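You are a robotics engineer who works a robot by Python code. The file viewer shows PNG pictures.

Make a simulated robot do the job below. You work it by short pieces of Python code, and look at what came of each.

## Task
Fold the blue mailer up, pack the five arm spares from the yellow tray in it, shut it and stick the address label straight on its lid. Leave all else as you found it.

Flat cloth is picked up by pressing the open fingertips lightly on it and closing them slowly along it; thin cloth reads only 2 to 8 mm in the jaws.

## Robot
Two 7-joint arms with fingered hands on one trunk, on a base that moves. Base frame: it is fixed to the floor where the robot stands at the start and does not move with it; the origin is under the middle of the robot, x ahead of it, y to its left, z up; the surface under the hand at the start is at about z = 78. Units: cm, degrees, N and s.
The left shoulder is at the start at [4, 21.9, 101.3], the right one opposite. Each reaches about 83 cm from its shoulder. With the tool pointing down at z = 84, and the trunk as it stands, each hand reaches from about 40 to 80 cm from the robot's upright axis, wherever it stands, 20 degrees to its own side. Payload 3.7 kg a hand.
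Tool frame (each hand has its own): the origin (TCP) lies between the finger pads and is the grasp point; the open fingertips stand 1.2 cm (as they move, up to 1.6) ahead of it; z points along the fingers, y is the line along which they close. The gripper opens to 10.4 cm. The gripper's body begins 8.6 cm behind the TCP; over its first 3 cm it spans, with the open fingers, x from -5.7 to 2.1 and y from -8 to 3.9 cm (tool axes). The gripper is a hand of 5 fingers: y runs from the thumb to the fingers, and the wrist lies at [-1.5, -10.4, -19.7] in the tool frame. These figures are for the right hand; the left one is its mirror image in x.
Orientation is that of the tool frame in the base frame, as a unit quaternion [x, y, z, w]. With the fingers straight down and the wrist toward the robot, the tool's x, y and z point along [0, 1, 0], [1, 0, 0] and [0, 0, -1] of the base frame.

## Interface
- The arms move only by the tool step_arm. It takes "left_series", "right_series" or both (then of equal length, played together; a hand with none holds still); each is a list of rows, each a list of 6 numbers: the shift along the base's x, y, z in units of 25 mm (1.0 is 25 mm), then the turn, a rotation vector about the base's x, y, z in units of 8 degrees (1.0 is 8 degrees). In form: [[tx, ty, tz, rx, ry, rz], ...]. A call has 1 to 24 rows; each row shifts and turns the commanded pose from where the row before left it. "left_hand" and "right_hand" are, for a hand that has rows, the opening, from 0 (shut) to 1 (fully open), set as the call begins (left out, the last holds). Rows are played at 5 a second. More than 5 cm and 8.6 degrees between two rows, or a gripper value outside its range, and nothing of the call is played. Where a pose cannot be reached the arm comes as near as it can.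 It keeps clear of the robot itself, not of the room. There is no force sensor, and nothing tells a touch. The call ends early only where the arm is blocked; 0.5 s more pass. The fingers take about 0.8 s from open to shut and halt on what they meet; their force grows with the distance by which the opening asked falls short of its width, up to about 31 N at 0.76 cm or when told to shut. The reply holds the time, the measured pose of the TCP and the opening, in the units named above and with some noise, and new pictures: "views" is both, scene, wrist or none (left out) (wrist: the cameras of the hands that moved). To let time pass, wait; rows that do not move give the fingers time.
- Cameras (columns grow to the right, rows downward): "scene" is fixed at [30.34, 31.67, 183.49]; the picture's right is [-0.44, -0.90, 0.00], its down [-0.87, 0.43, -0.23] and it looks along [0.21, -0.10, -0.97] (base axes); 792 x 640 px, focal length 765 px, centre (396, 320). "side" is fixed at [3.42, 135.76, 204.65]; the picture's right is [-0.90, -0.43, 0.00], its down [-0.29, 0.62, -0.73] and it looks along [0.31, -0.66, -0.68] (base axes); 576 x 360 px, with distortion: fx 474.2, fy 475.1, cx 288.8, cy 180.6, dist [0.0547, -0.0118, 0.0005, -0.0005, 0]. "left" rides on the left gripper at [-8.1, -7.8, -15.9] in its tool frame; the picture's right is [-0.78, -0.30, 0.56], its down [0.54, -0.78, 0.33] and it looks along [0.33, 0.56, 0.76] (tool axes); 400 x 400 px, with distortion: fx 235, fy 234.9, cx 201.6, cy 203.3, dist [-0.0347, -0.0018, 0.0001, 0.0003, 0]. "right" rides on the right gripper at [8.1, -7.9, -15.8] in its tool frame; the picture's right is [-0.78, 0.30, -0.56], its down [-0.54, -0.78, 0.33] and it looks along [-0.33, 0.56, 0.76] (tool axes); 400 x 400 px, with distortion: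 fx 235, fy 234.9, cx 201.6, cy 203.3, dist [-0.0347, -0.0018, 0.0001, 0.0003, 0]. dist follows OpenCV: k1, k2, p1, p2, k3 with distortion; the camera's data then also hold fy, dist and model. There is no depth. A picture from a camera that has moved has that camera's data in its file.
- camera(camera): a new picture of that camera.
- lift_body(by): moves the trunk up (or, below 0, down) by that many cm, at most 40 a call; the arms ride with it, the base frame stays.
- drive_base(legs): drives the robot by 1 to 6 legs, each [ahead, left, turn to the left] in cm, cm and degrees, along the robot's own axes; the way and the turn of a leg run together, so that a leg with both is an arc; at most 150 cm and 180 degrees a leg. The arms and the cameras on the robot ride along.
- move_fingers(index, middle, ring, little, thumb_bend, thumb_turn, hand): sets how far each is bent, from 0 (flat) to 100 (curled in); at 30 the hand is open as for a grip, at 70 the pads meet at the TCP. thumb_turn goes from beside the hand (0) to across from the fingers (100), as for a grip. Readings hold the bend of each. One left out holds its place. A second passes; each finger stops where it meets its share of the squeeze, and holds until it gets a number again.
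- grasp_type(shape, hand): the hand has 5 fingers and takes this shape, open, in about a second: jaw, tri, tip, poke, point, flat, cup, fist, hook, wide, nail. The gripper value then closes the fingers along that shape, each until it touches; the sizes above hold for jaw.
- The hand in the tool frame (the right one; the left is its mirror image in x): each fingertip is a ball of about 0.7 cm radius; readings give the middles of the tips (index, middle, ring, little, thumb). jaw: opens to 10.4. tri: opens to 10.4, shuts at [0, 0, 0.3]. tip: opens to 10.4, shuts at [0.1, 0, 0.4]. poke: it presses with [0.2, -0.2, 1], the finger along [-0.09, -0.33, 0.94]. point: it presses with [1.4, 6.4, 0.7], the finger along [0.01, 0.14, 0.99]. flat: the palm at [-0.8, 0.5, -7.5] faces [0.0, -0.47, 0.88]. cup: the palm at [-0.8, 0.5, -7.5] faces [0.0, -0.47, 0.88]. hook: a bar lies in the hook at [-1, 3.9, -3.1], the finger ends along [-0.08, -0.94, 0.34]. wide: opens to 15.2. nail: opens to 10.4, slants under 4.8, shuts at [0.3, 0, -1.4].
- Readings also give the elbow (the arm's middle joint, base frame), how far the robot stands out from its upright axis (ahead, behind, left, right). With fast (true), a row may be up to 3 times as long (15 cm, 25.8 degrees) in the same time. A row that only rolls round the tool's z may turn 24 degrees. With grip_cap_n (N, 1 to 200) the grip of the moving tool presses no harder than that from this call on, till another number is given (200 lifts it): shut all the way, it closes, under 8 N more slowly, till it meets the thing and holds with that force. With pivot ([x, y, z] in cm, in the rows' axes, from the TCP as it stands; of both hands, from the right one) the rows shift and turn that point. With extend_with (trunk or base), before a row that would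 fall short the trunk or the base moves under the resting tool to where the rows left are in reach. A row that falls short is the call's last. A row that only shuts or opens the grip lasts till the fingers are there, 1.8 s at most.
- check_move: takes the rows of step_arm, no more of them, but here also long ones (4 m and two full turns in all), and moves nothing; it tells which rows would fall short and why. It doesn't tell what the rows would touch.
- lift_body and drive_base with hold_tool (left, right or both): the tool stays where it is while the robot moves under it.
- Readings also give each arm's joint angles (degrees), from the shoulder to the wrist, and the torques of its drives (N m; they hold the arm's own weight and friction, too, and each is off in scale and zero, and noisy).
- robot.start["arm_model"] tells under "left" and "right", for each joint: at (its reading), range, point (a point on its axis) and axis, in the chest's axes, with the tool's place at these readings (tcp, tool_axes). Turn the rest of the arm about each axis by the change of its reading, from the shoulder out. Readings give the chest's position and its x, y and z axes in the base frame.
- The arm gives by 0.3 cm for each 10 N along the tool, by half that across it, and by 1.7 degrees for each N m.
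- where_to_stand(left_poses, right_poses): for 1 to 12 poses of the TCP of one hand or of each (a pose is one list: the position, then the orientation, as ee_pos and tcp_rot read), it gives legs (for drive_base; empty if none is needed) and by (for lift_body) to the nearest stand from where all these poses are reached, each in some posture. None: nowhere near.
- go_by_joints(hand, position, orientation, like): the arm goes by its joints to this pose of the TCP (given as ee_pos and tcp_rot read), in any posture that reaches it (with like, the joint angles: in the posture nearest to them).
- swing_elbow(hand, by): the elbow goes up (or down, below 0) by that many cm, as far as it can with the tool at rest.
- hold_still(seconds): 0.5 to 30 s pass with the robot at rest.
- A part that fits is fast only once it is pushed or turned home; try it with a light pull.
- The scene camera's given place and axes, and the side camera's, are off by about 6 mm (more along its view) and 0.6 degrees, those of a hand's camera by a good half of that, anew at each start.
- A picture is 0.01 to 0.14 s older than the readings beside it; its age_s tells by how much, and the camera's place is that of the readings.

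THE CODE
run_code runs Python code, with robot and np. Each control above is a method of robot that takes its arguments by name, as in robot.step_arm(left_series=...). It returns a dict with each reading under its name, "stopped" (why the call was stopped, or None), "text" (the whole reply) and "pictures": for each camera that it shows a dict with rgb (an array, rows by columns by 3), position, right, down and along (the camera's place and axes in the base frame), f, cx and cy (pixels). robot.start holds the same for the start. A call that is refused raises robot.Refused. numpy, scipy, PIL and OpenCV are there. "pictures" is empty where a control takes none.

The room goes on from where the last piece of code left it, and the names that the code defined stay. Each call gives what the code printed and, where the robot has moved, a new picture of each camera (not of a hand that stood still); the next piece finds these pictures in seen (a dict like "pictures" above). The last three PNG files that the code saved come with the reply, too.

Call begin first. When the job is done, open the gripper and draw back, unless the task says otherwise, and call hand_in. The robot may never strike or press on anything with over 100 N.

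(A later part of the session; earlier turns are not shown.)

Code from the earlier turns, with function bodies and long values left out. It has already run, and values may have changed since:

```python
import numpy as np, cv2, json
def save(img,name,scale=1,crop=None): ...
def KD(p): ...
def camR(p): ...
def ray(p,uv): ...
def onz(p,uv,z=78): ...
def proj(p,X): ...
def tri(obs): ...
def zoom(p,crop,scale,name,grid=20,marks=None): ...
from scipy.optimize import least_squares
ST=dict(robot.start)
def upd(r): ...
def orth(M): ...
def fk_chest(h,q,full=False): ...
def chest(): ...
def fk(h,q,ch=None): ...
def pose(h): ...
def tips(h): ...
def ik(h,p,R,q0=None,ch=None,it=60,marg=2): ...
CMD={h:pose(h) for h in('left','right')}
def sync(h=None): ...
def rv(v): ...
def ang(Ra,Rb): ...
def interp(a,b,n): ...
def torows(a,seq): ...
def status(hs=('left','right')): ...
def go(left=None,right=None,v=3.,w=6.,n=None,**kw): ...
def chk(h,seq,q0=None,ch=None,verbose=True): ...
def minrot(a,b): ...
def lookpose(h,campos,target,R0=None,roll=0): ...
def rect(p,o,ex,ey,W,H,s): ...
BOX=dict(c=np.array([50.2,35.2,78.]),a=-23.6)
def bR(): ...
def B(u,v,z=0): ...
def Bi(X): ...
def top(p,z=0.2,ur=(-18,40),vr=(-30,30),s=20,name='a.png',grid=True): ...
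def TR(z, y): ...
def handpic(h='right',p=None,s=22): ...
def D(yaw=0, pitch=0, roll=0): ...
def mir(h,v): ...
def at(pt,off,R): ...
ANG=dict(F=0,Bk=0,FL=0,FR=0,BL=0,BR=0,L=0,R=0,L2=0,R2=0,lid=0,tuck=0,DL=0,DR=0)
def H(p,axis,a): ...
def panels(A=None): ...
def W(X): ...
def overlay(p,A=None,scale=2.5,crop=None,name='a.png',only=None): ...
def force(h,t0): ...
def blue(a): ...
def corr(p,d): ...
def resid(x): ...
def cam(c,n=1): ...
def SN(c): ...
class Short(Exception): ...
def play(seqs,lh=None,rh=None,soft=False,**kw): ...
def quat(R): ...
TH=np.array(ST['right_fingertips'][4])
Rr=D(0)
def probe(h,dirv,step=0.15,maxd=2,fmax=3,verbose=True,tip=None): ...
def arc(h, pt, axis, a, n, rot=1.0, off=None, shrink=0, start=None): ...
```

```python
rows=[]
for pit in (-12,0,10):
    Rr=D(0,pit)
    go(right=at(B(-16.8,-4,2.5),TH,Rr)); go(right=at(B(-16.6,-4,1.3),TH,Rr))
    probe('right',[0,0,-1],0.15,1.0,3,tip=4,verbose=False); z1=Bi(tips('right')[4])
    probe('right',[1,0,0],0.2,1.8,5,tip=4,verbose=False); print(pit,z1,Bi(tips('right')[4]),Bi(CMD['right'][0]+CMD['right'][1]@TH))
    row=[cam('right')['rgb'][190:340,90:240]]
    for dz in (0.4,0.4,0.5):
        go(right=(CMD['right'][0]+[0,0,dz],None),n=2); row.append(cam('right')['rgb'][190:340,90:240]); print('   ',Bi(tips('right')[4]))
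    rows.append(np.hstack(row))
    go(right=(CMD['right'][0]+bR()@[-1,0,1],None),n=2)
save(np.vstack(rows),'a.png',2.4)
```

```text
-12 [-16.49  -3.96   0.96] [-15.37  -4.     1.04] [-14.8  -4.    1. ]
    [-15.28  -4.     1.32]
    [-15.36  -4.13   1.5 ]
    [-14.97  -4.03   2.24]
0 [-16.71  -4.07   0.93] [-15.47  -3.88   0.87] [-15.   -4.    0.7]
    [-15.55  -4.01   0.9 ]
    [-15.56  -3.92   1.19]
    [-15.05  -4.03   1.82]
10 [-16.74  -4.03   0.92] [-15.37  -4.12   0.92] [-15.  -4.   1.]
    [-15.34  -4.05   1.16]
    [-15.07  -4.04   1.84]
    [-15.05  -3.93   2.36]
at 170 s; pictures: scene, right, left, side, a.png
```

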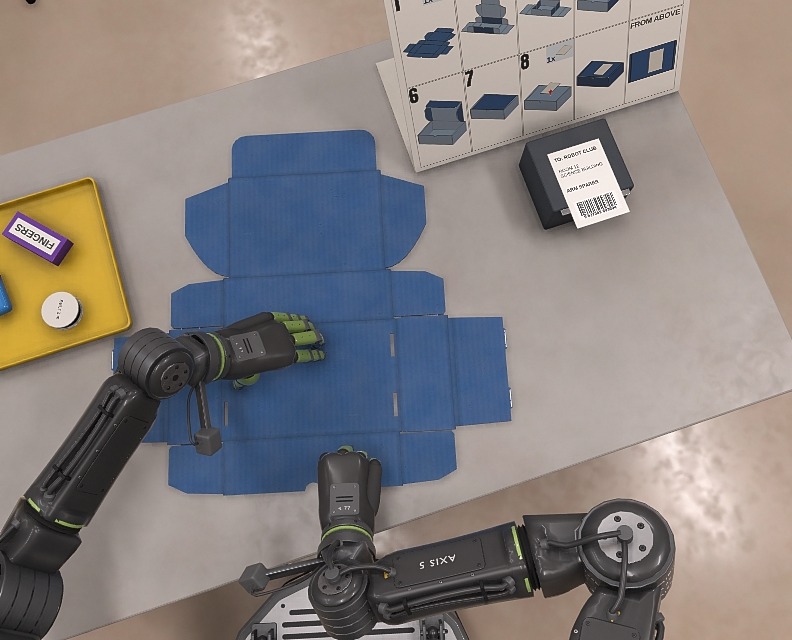

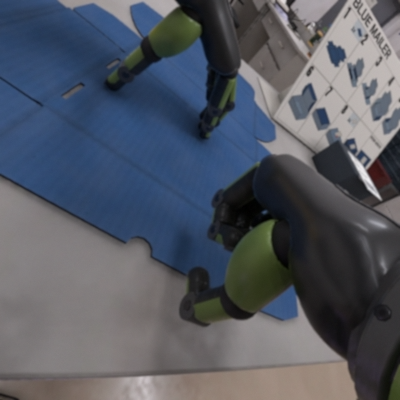

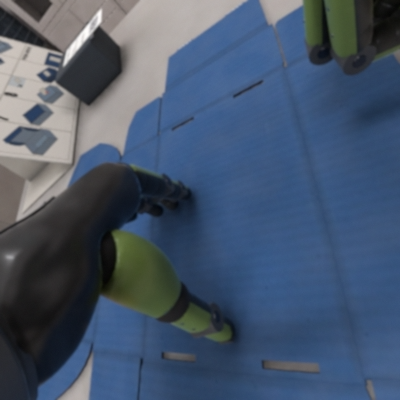

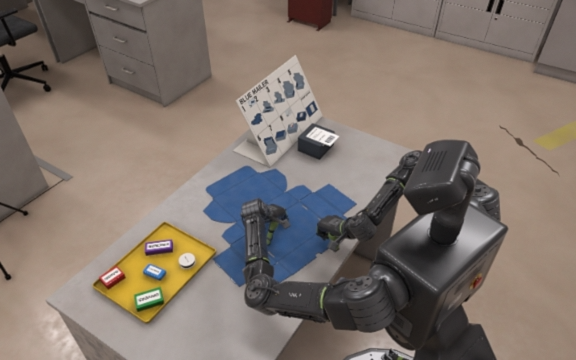

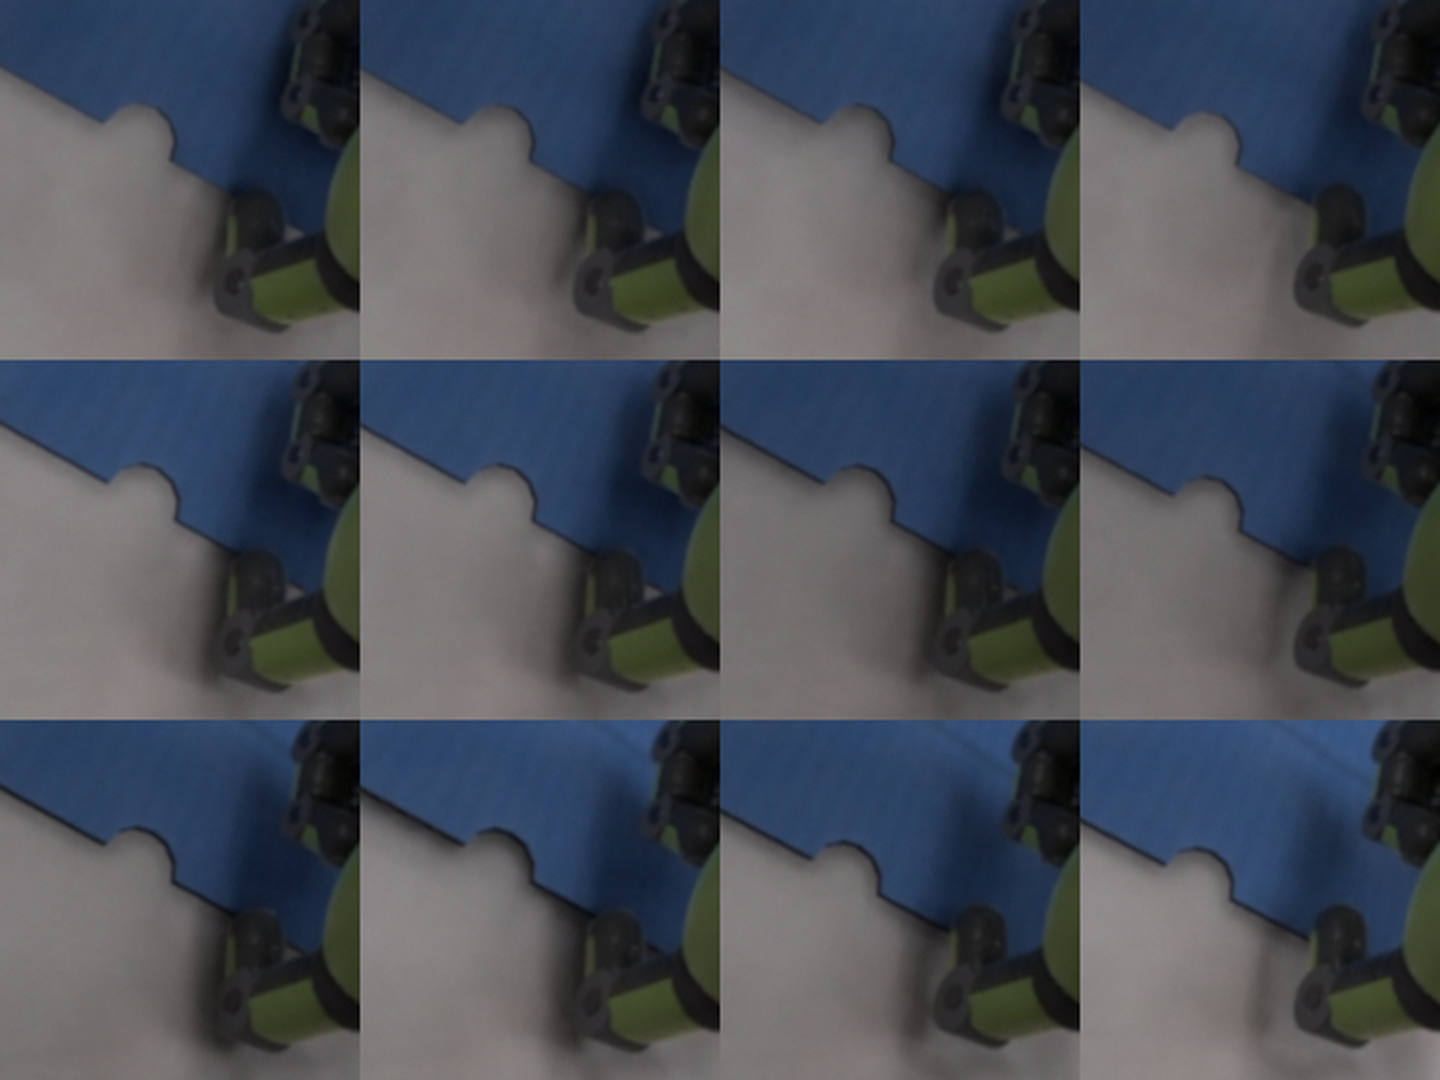

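```python
go(left=(B(2,5,4),None),right=(CMD['right'][0]+[0,0,3],None))
go(left=(B(0,30,22),D(-45)),right=(B(-6,-30,22),D(40)))
ps=cam('scene',2)
# table front edge from the picture
g=ps['rgb'].astype(float); red=cv2.GaussianBlur(g[...,0]-g[...,2],(0,0),1)
zoom(ps,(0,330,792,640),1.7,'a.png',grid=40)
def fitbox(p,A=None,only=None,free=(),rng=6,verbose=True,show=None,pose_free=True):
    # fit box pose (and the hinge angles in free) to the blue outline
    A=dict(ANG,**(A or {})); a=p['rgb'].astype(np.float32); bl=cv2.GaussianBlur((a[...,2]-a[...,0])/(a.sum(2)+20),(0,0),0.6)
    gray=cv2.GaussianBlur(a.mean(2),(0,0),0.6)
    from scipy.ndimage import map_coordinates as mc
    c0=BOX['c'].copy(); a0=BOX['a']
    def pts(x):
        BOX['c']=c0+[x[0],x[1],0]; BOX['a']=a0+x[2]; AA=dict(A); AA.update({k:A[k]+x[3+i] for i,k in enumerate(free)})
        Pn=panels(AA); X=[];T=[]
        for n,(M,q) in Pn.items():
            if only and n not in only: continue
            for i in range(len(q)):
                s,e=q[i],q[(i+1)%len(q)]; k=max(1,int(round(np.linalg.norm(e-s)/0.7+1e-3)))
                for f in (np.arange(k)+.5)/k: X.append(s+(e-s)*f); T.append(s+(e-s)*(f+0.01))
        u=proj(p,W(X)); t=proj(p,W(T))-u; t/=np.linalg.norm(t,axis=1)[:,None]+1e-9
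        return u,np.c_[-t[:,1],t[:,0]]
    x=np.zeros(3+len(free))
    for rg in (rng,rng,max(3,rng/2),2.5,2):
        u,nrm=pts(x); ss=np.arange(-rg-2,rg+2.01,0.25)
        Q=u[:,None]+nrm[:,None]*ss[None,:,None]; v=mc(bl,[Q[...,1],Q[...,0]],order=1,cval=np.nan); gv=mc(gray,[Q[...,1],Q[...,0]],order=1)
        d=np.nan_to_num(np.abs(v[:,16:]-v[:,:-16])); d2=np.nan_to_num(np.abs(gv[:,10:-6]-gv[:,6:-10]))
        j=np.argmax(d2*(d>0.13)*(np.maximum(gv[:,16:],gv[:,:-16])>105),1); ok=(d[np.arange(len(j)),j]>0.13)&(j>0)&(j<d.shape[1]-1)
        tg=u+nrm*ss[8:-8][j][:,None]
        f=lambda x:np.r_[((pts(x)[0]-tg)*nrm).sum(1)[ok],x[:3]*(0.01 if pose_free else 100),x[3:]*0.01]
        x=least_squares(f,x,loss='cauchy',f_scale=0.7,x_scale=[1,1,1]+[5]*len(free)).x
    rr=f(x); pts(x); out={k:round(float(A[k]+x[3+i]),1) for i,k in enumerate(free)}
    if verbose: print('BOX',BOX['c'],'%.2f'%BOX['a'],'n',ok.sum(),'med %.2f'%np.median(np.abs(rr)),out)
    return out
fitbox(ps); overlay(ps,crop=(80,100,560,520),name='b.png')
```

```text
BOX [51.03 35.8  78.  ] -22.89 n 304 med 0.28 {}
at 173 s; pictures: scene, right, left, side, a.png, b.png
```

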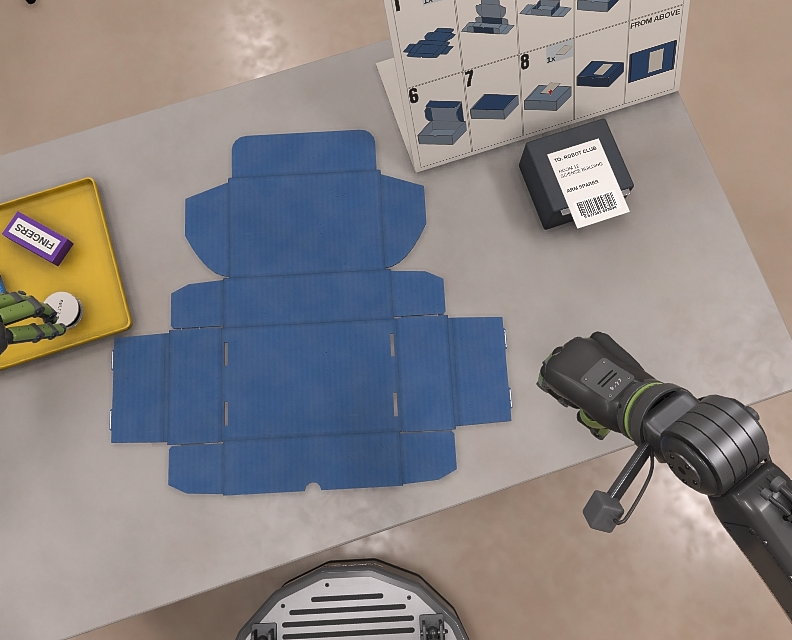

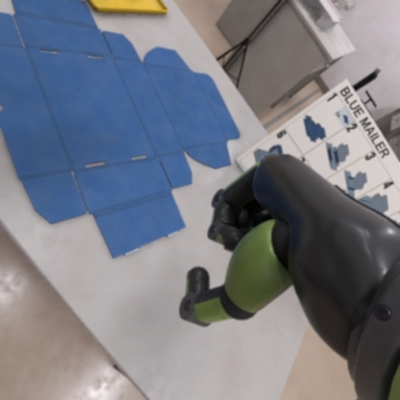

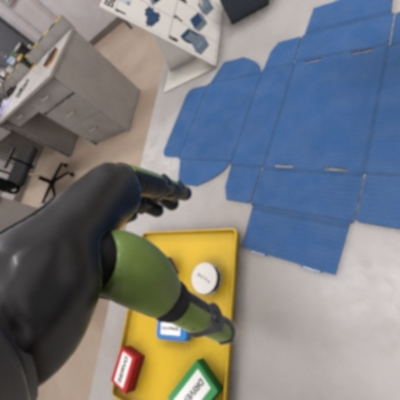

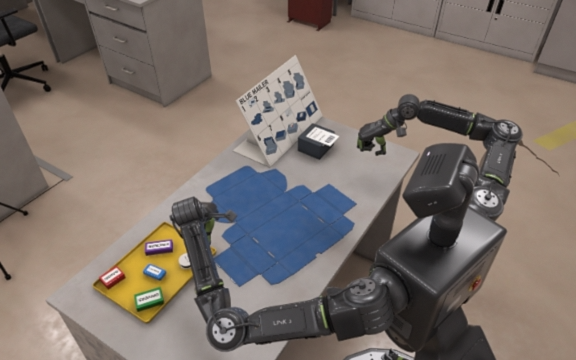

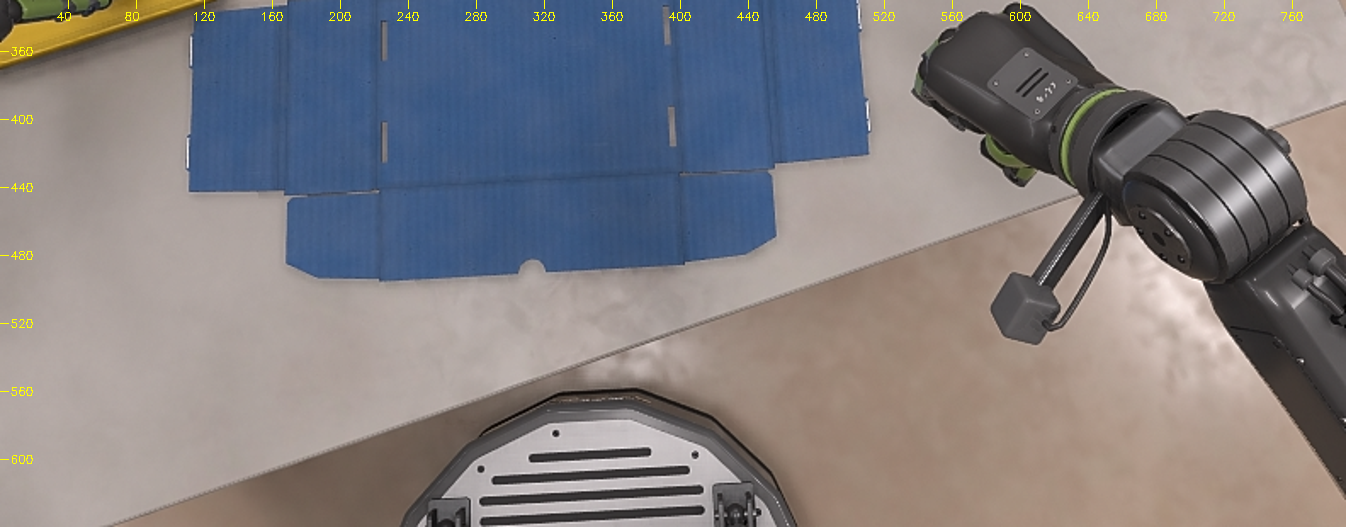

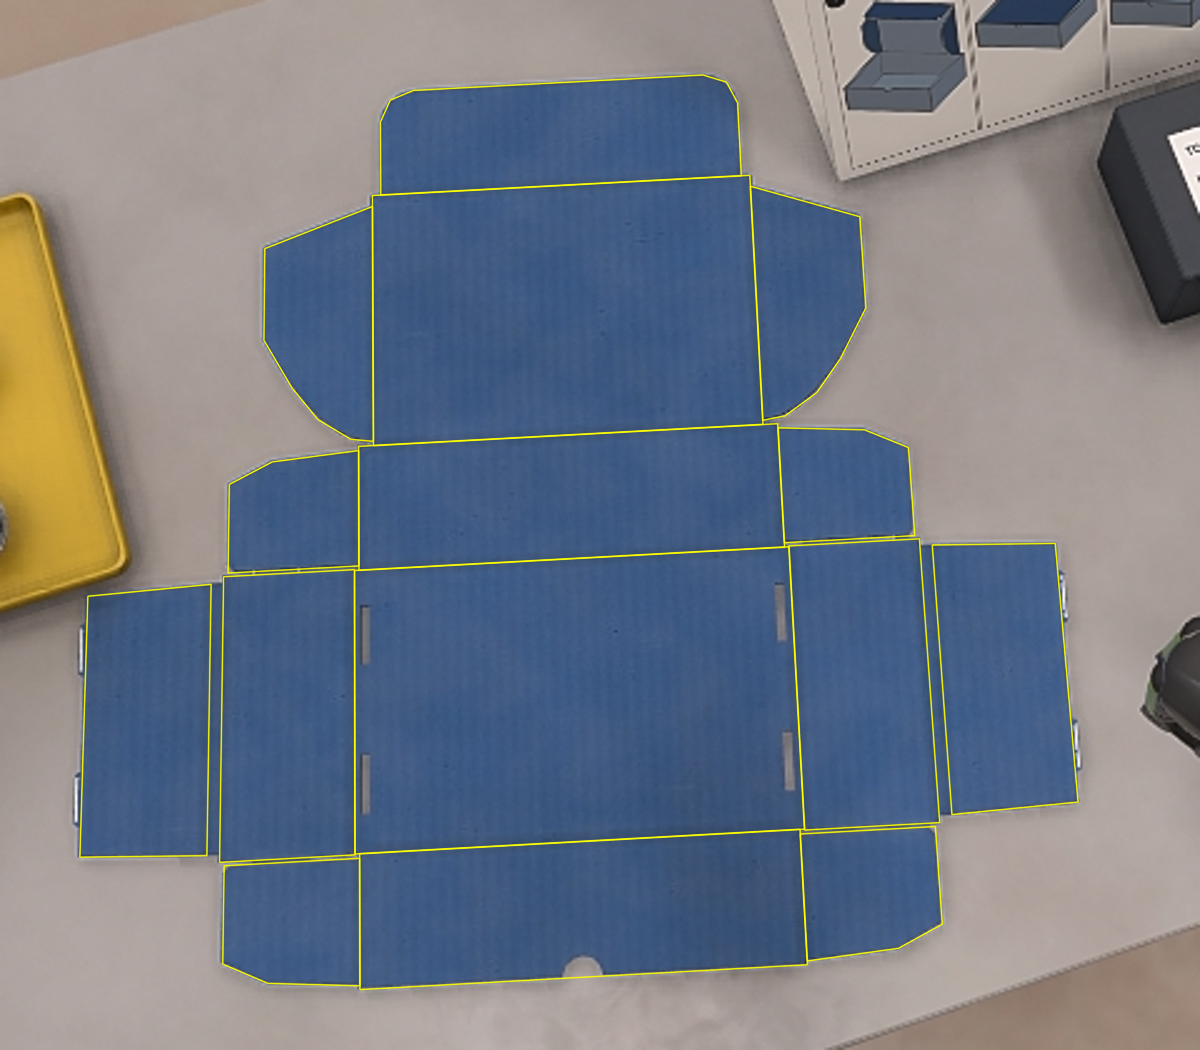

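```python
E=onz(ps,[(110/1.7,330+525/1.7),(1340/1.7,330+103/1.7)],78.1); ed=E[0]-E[1]; TA_deg=np.degrees(np.arctan2(ed[1],ed[0]))-90; print(E,TA_deg)
TN=rv([0,0,TA_deg])[:,0]; TD=TN@E[0]
def edge_u(): return TD-TN@BOX['c']
def drive_to(x,y,hd,**kw):
    c,Rc=chest(); h0=np.degrees(np.arctan2(Rc[1,0],Rc[0,0])); x0,y0,h0=ST['robot x, y, heading']
    d=rv([0,0,-h0])@np.array([x-x0,y-y0,0]); legs=[]
    if np.linalg.norm(d)>0.5: legs.append([float(d[0]),float(d[1]),0])
    if abs(hd-h0)>0.5: legs.append([0,0,float(hd-h0)])
    r=upd(robot.drive_base(legs=legs,**kw)); sync(); print('stand',ST['robot x, y, heading'],r['stopped']); return r
ct=np.array([0,33.,78]); ct[0]=(TD+9.5-TN[1]*ct[1])/TN[0]; print('target',ct)
st=ct-TN*50; drive_to(st[0],st[1]+1,TA_deg)
upd(robot.grasp_type(shape='jaw',hand='right'))
tl=(B(0,9,6),D(-60)); tr=(B(0,-9,6),D(75))
chk('left',interp(CMD['left'],tl,10)); chk('right',interp(CMD['right'],tr,10))
go(left=(B(0,16,15),D(-60)),right=(B(0,-16,15),D(75)),rh=1); go(left=tl,right=tr); status()
```

```text
[[ 34.04  78.35  78.1 ]
 [ 20.47 -22.82  78.1 ]] -7.639764997431584
target [37.54 33.   78.  ]
stand [-12.45, 41.14, -7.4] None
left max err 0.20 q [ 78.   3. -47.   8.  83. -74. -80.]
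right max err 0.00 q [ 81.  23. -93.  63. 101. -46. -27.]
EXTRA {'left hand out of reach, approached as far as the arm can': 'row 8 (row 8: the arm is stretched; short by 2.0 cm and 3.0 degrees)'}
STOPPED None
left p [56.4  52.2  93.73] err [-0.85  1.66  0.73] 3.1deg w 10.38 q [ 88  10 -45   8  82 -85 -78]
right p [44.62 21.07 92.94] err [-0.19  0.01 -0.06] 0.1deg w 9.74 q [ 89  36 -89  76 104 -56 -24]
Traceback (most recent call last):
  File "code24", line 16, in <module>
    go(left=(B(0,16,15),D(-60)),right=(B(0,-16,15),D(75)),rh=1); go(left=tl,right=tr); status()
    ~~^^^^^^^^^^^^^^^^^^^^^^^^^^^^^^^^^^^^^^^^^^^^^^^^^^^^^^^^^
  File "code4", line 41, in go
    return play({h:interp(CMD[h],t,n) for h,t in T.items()},**kw)
  File "code17", line 21, in play
    if not soft: raise Short()
                 ^^^^^^^^^^^^^
Short
at 179 s; pictures: scene, right, left, side
```

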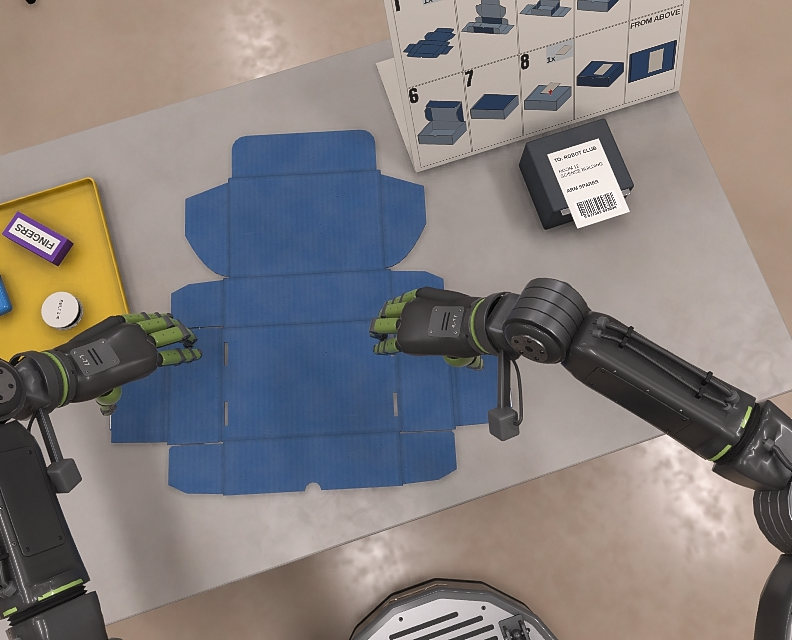

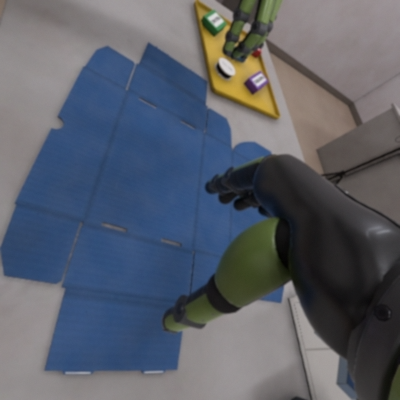

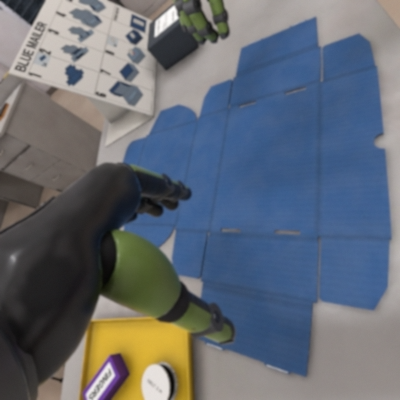

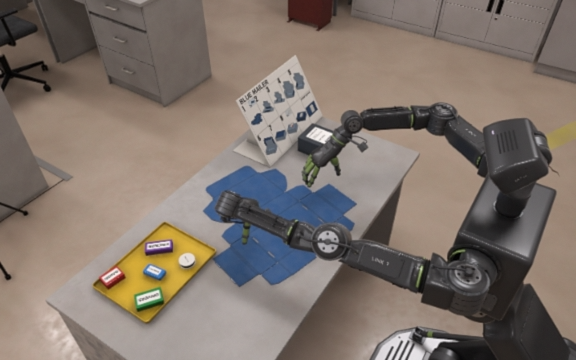

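```python
tl=(B(-6,10,5),D(-30)); tr=(B(-4,-11,5),D(55))
go(left=tl,right=tr,rh=1,lh=1); go(left=(B(-6,10,1.8),None),right=(B(-4,-11,1.8),None)); status()
for h in('left','right'):
    print(probe(h,[0,0,-1],0.15,1.2,3.5,verbose=False),Bi(pose(h)[0]),Bi(CMD[h][0]))
def carry(hs,c1,a1,v=1.5,w=2.5):
    c0=BOX['c'].copy(); a0=BOX['a']; c1=np.array([c1[0],c1[1],c0[2]]); n=int(np.ceil(max(np.linalg.norm(c1-c0)/v,abs(a1-a0)/w,1)))
    seqs={}
    for h in hs:
        p,R=CMD[h]; seqs[h]=[(c0+(c1-c0)*f+rv([0,0,(a1-a0)*f])@(p-c0),rv([0,0,(a1-a0)*f])@R) for f in np.arange(1,n+1)/n]
    play(seqs); BOX['c']=c1; BOX['a']=a1
carry(['left','right'],B(-6,-2),BOX['a']+2); status(); print(BOX)
ps=cam('scene'); fitbox(ps)
```

```text
left p [48.92 46.98 79.77] err [-0.47 -0.37 -0.03] 0.4deg w 10.38 q [ 51  28 -46  73  62 -63 -19]
right p [43.24 27.35 79.82] err [0.17 0.12 0.02] 0.6deg w 9.74 q [  81   30 -103   84   68  -37   25]
True [-6.31  9.53  1.4 ] [-6.  10.   1.2]
True [ -3.83 -10.93   1.43] [ -4.   -11.     1.05]
left p [42.49 47.39 79.42] err [-0.2  -0.39  0.22] 1.0deg w 10.36 q [ 42  35 -46  93  55 -63  -6]
right p [37.5  27.58 79.53] err [0.43 0.13 0.48] 0.8deg w 9.79 q [  79   37 -103   99   55  -39   37]
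{'c': array([44.73, 36.3 , 78.  ]), 'a': np.float64(-20.890565532574307)}
BOX [44.37 37.71 78.  ] -22.12 n 40 med 0.44 {}
at 194 s; pictures: scene, right, left, side
```

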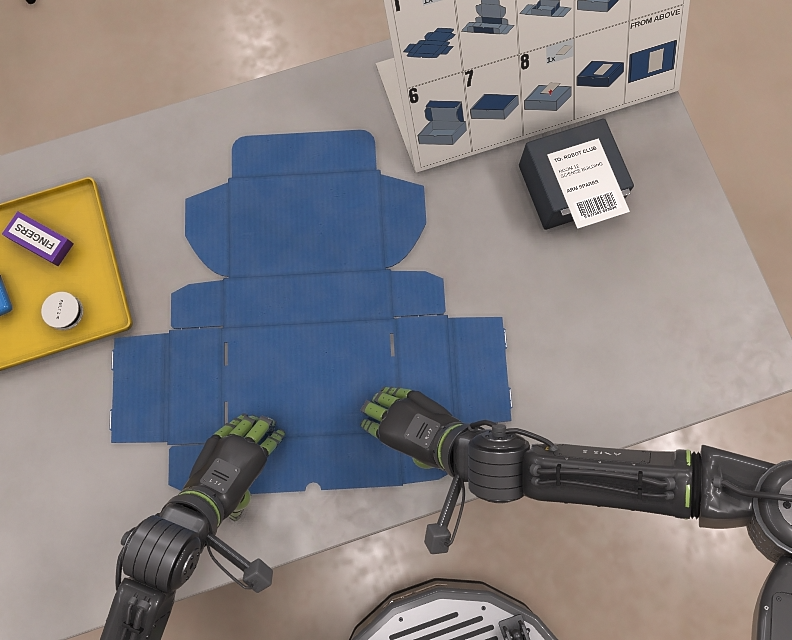

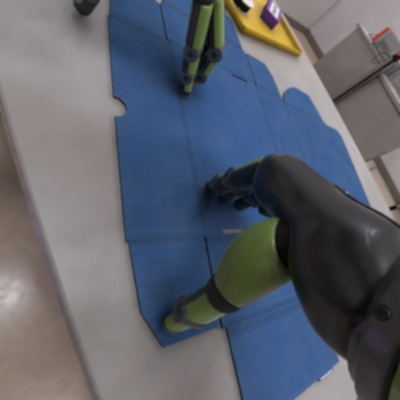

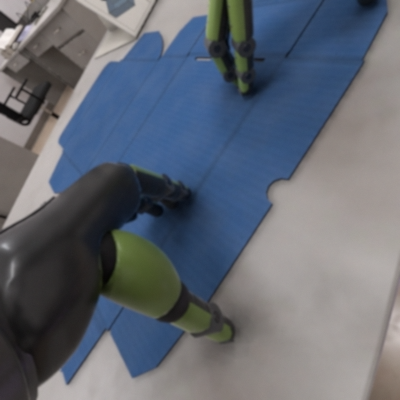

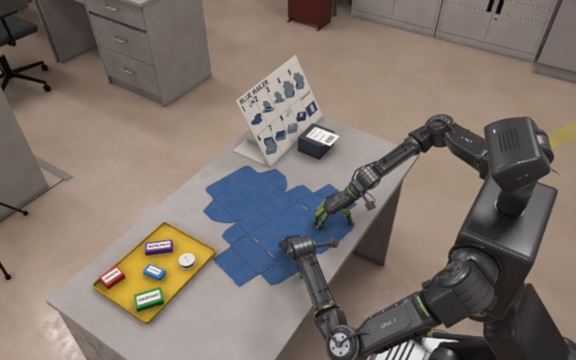

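```python
BOX['c']=np.array([51.03,35.8,78.]); BOX['a']=-22.89
go(left=(CMD['left'][0]+[0,0,4],None),right=(CMD['right'][0]+[0,0,3],None))
go(left=(B(-8,20,10),None),right=(B(-1,-3,2.2),D(55)))
go(right=(None,None),n=1); t0=np.array(ST['right_joint torques'])
for i in range(12):
    go(right=(CMD['right'][0]+[0,0,-0.15],None),n=1); f=force('right',t0)@bR()
    if f[2]>9: break
print(Bi(pose('right')[0]),Bi(CMD['right'][0]),f,ST['right_bend'])
for i in range(5):
    go(right=(CMD['right'][0]+bR()@[-0.5,0,0],None),n=1); print(Bi(pose('right')[0]),force('right',t0)@bR(),ST['right_bend'])
ps=cam('scene'); fitbox(ps,rng=12)
```

```text
[-0.95 -2.9   1.34] [-1.  -3.   0.7] [-3.08 -1.92 10.92] [30.0, 30.0, 30.0, 31.0, 34.0, 97.0]
[-1.28 -2.84  1.22] [-0.56 -3.36 11.2 ] [30.0, 29.0, 30.0, 31.0, 34.0, 97.0]
[-1.5  -2.95  1.13] [ 3.81 -1.2   8.79] [30.0, 28.0, 30.0, 31.0, 34.0, 98.0]
[-1.96 -2.87  1.22] [ 2.17 -1.69 10.07] [30.0, 28.0, 30.0, 31.0, 38.0, 98.0]
[-2.48 -2.72  1.33] [ 3.    0.25 10.3 ] [30.0, 30.0, 30.0, 31.0, 36.0, 98.0]
[-3.11 -2.91  1.31] [ 1.58 -1.49 12.27] [30.0, 31.0, 30.0, 31.0, 37.0, 98.0]
BOX [51.03 35.78 78.  ] -22.87 n 269 med 0.25 {}
at 207 s; pictures: scene, right, left, side
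```

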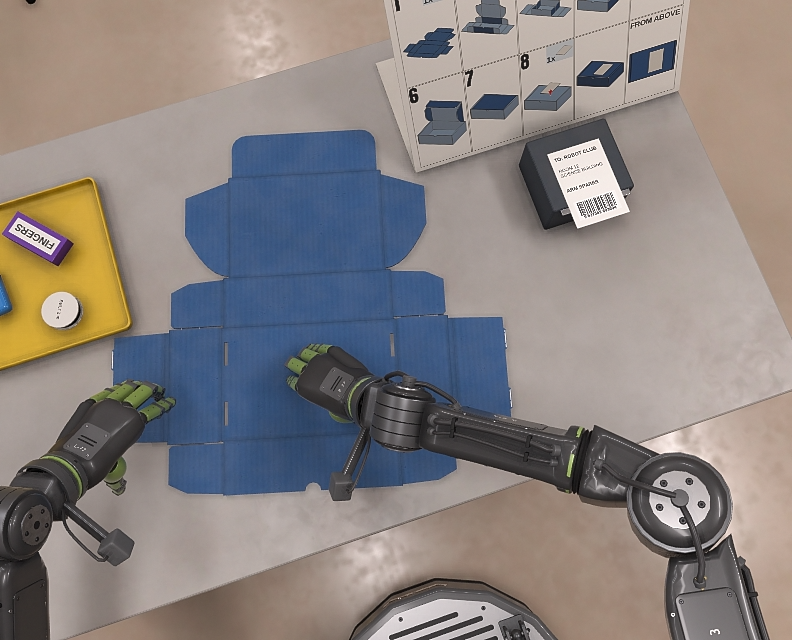

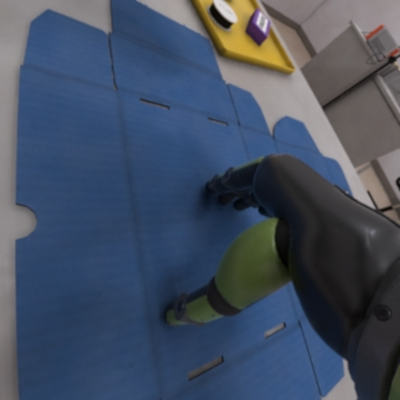

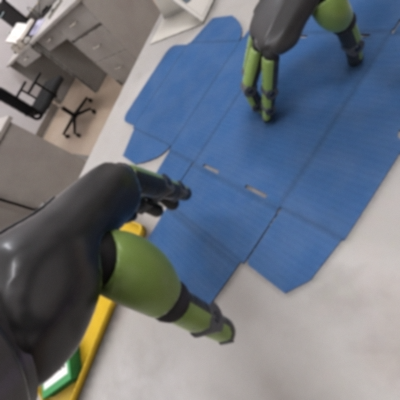

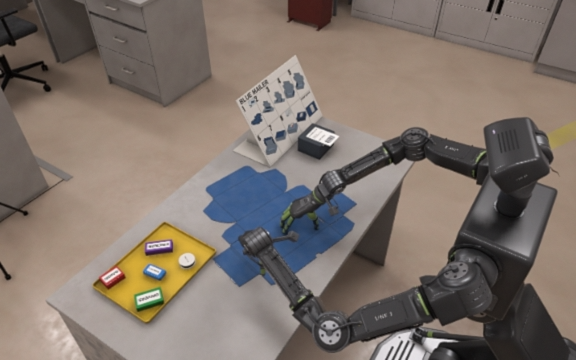

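```python
go(right=(CMD['right'][0]+[0,0,5],None))
for h in('left','right'): upd(robot.grasp_type(shape='flat',hand=h))
print(ST['left_fingertips'],ST['right_fingertips'])
FM={h:np.array(ST[h+'_fingertips'][1]) for h in('left','right')}
go(left=at(B(0,9,5),FM['left'],D(-25,5)),right=at(B(0,-9,5),FM['right'],D(50,5)))
go(left=at(B(0,9,1.6),FM['left'],D(-25,5)),right=at(B(0,-9,1.6),FM['right'],D(50,5))); status()
for h in('left','right'):
    print(probe(h,[0,0,-1],0.2,1.6,4,verbose=True,tip=1))
carry(['left','right'],B(-3,-1),BOX['a']); status(); BOX['c']=B(1.5,0.5)
ps=cam('scene'); fitbox(ps,rng=16); overlay(ps,crop=(80,100,560,560),scale=2)
```

```text
[[-1.07, 9.25, -2.12], [1.05, 10.69, -1.99], [3.39, 9.81, -2.47], [5.5, 7.57, -3.62], [-4.03, 5.68, -4.7]] [[1.15, 9.32, -1.99], [-1.06, 10.26, -1.72], [-3.22, 9.28, -1.9], [-5.31, 7.14, -3.07], [4.72, 5.29, -4.44]]
left p [46.33 50.95 76.81] err [-0.39 -0.19  0.12] 0.4deg w 0.0 q [ 40  36 -42  84  60 -55 -14]
right p [38.16 23.92 77.18] err [0.08 0.08 0.19] 0.2deg w 0.02 q [  75   42 -102   99   44  -36   46]
0.20 [-0.11  8.64  1.56] F [-0.59  0.19  0.97] lag 0.06 [1.0, 0.0, 0.0, 0.0, 32.0, 0.0]
0.40 [-0.25  8.56  1.23] F [ 1.63 -0.2  -0.24] lag -0.06 [1.0, 0.0, 0.0, 0.0, 32.0, 0.0]
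0.60 [-0.31  8.67  1.01] F [-1.06  0.5   0.79] lag -0.09 [1.0, 0.0, 0.0, 0.0, 32.0, 0.0]
0.80 [-0.29  8.77  0.96] F [-1.05 -0.09  2.3 ] lag -0.05 [1.0, 0.0, 0.0, 0.0, 32.0, 0.0]
1.00 [-0.33  8.7   0.85] F [1.23 0.35 2.13] lag -0.02 [0.0, 0.0, 0.0, 0.0, 32.0, 0.0]
1.20 [-0.17  8.59  0.84] F [0.39 0.31 4.44] lag 0.11 [0.0, 0.0, 0.0, 0.0, 32.0, 0.0]
True
0.20 [ 0.34 -8.67  1.79] F [ 2.43  2.03 -1.4 ] lag -0.11 [1.0, 0.0, 0.0, 1.0, 70.0, 0.0]
0.40 [ 0.23 -8.57  1.7 ] F [ 0.08 -0.75  1.44] lag 0.00 [1.0, 0.0, 0.0, 1.0, 70.0, 0.0]
0.60 [ 0.27 -8.5   1.48] F [ 0.65 -0.    0.81] lag -0.02 [3.0, 0.0, 0.0, 1.0, 70.0, 0.0]
0.80 [ 0.25 -8.47  1.16] F [ 1.73  0.84 -0.37] lag -0.14 [1.0, 0.0, 0.0, 1.0, 70.0, 0.0]
1.00 [ 0.27 -8.51  1.09] F [ 0.27 -0.62  0.57] lag -0.01 [1.0, 0.0, 0.0, 1.0, 70.0, 0.0]
1.20 [ 0.46 -8.64  0.95] F [1.84 1.26 0.51] lag 0.05 [1.0, 0.0, 0.0, 1.0, 70.0, 0.0]
1.40 [ 0.54 -8.75  1.01] F [1.83 1.89 1.07] lag 0.03 [0.0, 0.0, 0.0, 1.0, 70.0, 0.0]
1.60 [ 0.4  -8.56  0.87] F [1.65 0.28 3.74] lag 0.02 [0.0, 0.0, 0.0, 1.0, 70.0, 0.0]
False
left p [43.41 50.79 75.84] err [-0.15 -0.6   0.35] 1.0deg w 0.0 q [ 34  39 -42  91  57 -52 -10]
right p [35.18 24.13 75.57] err [0.25 0.04 0.18] 0.9deg w 0.02 q [  70   44 -101  104   34  -37   53]
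BOX [49.86 35.92 78.  ] -22.46 n 289 med 0.30 {}
at 228 s; pictures: scene, right, left, side, a.png
```

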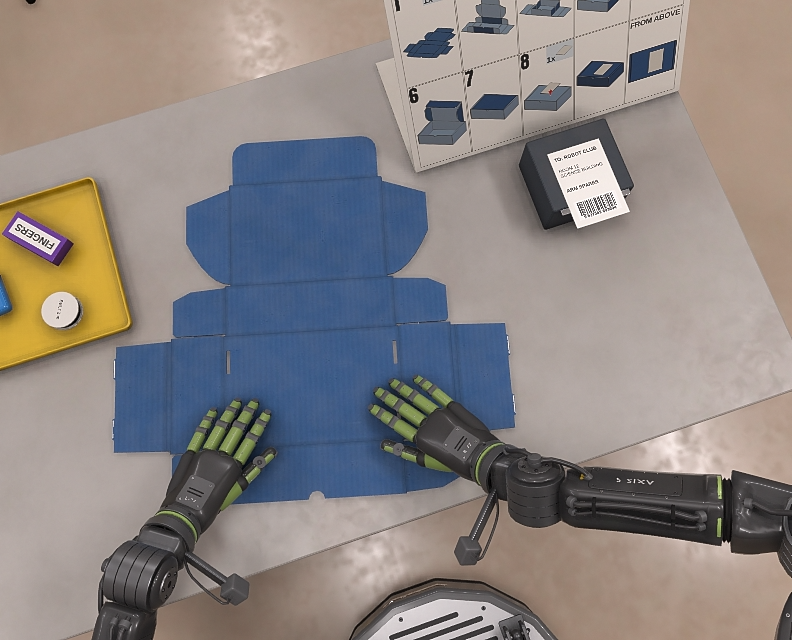

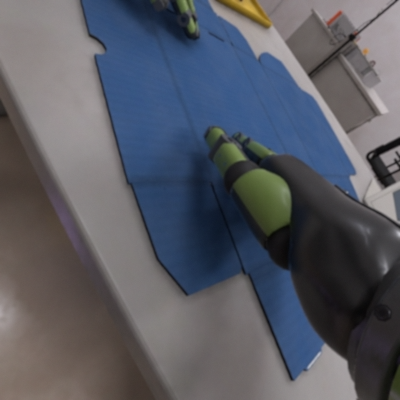

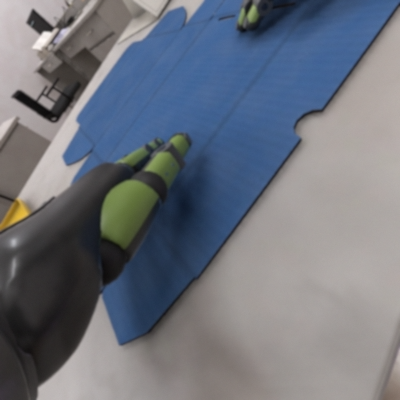

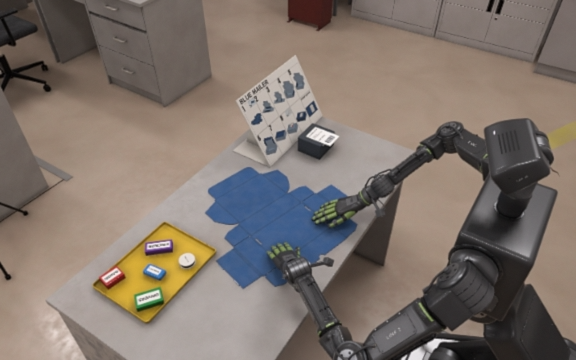

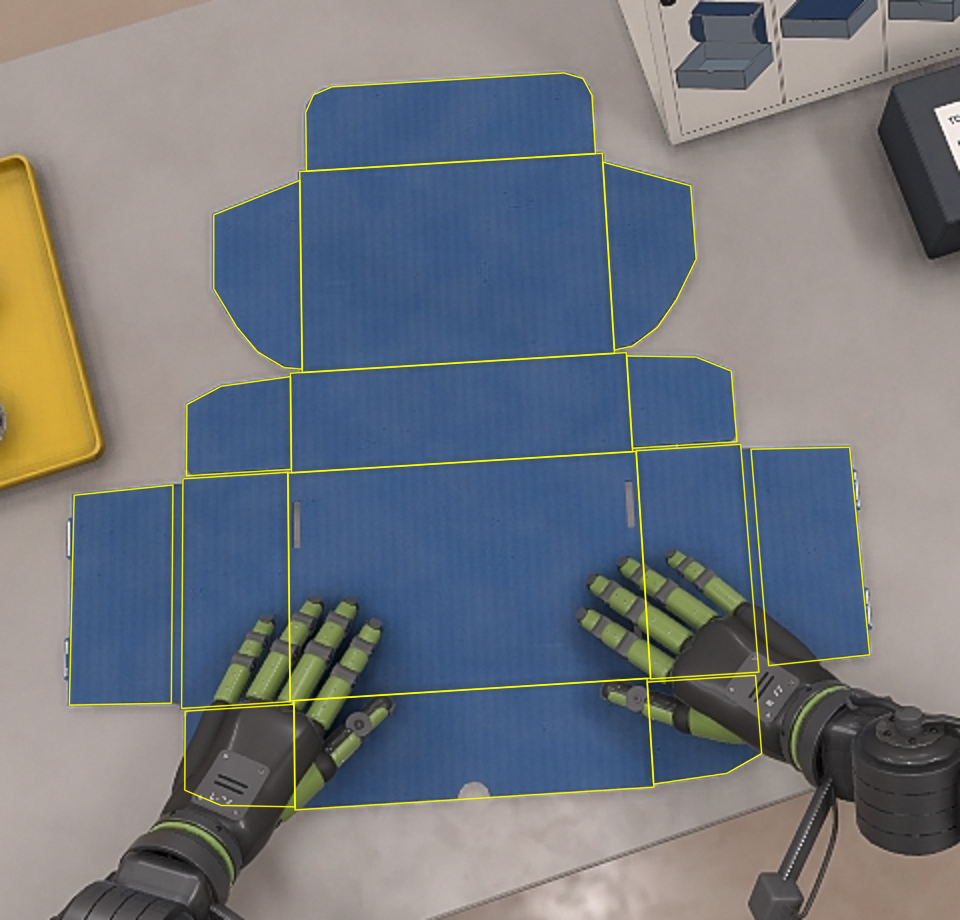

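```python
go(left=(CMD['left'][0]+[0,0,2.5],None),right=(CMD['right'][0]+[0,0,2.5],None))
def padpress(pl,pr,f=8,yl=-25,yr=45,pit=5):
    go(left=at(B(*pl,3.5),FM['left'],D(yl,pit)),right=at(B(*pr,3.5),FM['right'],D(yr,pit)))
    go(left=at(B(*pl,1.5),FM['left'],D(yl,pit)),right=at(B(*pr,1.5),FM['right'],D(yr,pit)))
    for h in('left','right'): print(h,probe(h,[0,0,-1],0.25,2.25,f,verbose=False),Bi(tips(h))[:,2],Bi(CMD[h][0]+CMD[h][1]@FM[h]))
padpress((5,9),(5,-9))
for k in range(2):
    c0=BOX['c'].copy(); carry(['left','right'],B(-2.5,-1),BOX['a']+2); print('want',BOX); BOX['c']=c0+(BOX['c']-c0)*0.7
    ps=cam('scene'); fitbox(ps,rng=14)
status(); overlay(ps,crop=(80,100,560,600),scale=2)
```

```text
left True [1.1  0.81 0.91 1.82 2.61] [ 5.   9.  -0.5]
right True [1.35 0.84 0.94 2.09 2.73] [ 5.   -9.   -0.75]
want {'c': array([47.17, 35.95, 78.  ]), 'a': np.float64(-20.461847158273674)}
BOX [49.02 35.96 78.  ] -21.84 n 272 med 0.26 {}
want {'c': array([46.33, 35.96, 78.  ]), 'a': np.float64(-19.83740679483945)}
BOX [46.59 35.92 78.  ] -20.32 n 279 med 0.26 {}
left p [43.63 48.84 75.52] err [-0.12 -0.44  0.93] 2.4deg w 0.0 q [ 33  35 -42  92  48 -52  -2]
right p [37.37 22.36 75.51] err [0.48 0.15 0.87] 2.0deg w 0.02 q [  71   44 -101  100   36  -33   50]
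at 244 s; pictures: scene, right, left, side, a.png
```

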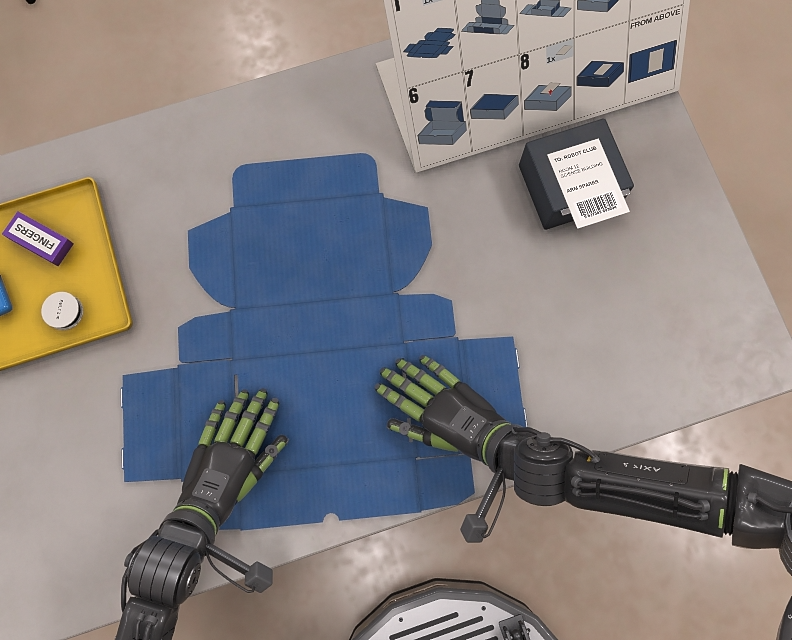

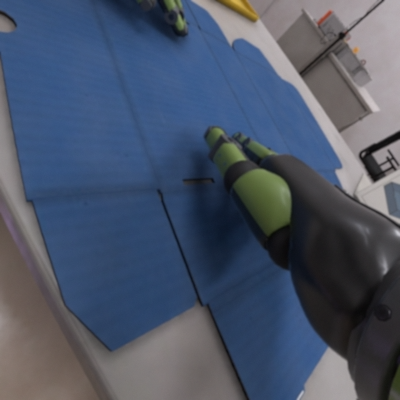

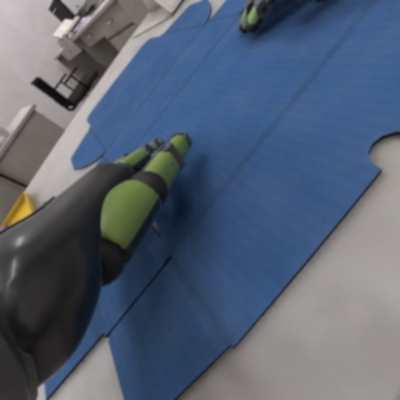

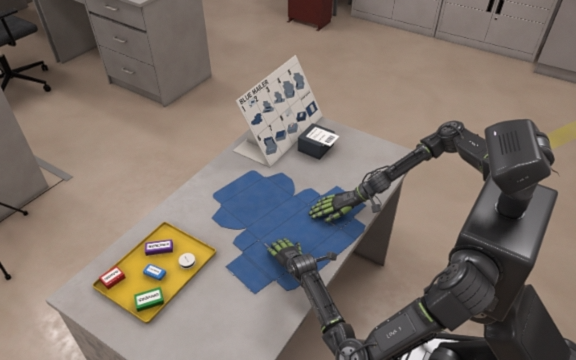

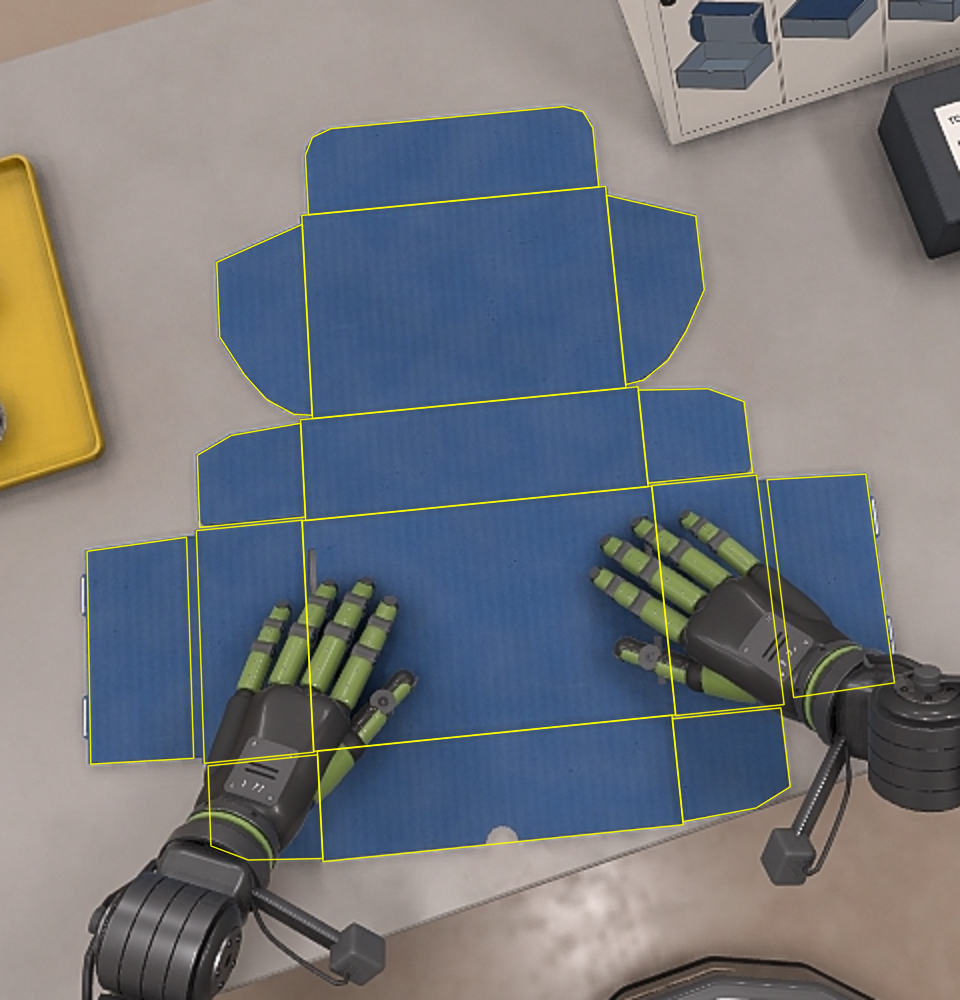

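```python
ct=np.array([0,34.,78]); ct[0]=(TD+9.5-TN[1]*ct[1])/TN[0]
for f in (1/3,1/2,1):
    carry(['left','right'],BOX['c']+(ct-BOX['c'])*f,BOX['a']+(TA_deg-BOX['a'])*f)
    ps=cam('scene'); fitbox(ps,rng=14)
print('edge u',edge_u()); status(); overlay(ps,crop=(80,100,600,640),scale=2)
```

```text
BOX [44.54 35.61 78.  ] -18.24 n 286 med 0.30 {}
BOX [41.72 34.87 78.  ] -13.39 n 279 med 0.25 {}
BOX [38.28 34.15 78.  ] -8.72 n 295 med 0.25 {}
edge u -10.08412046402147
left p [29.86 45.12 75.32] err [-0.11 -0.39  0.73] 2.7deg w 0.0 q [ 13  32 -42 122  10 -69  34]
right p [31.01 17.66 75.46] err [0.53 0.07 0.82] 2.3deg w 0.02 q [  81   56 -118  106   55  -15   22]
at 247 s; pictures: scene, right, left, side, a.png
```

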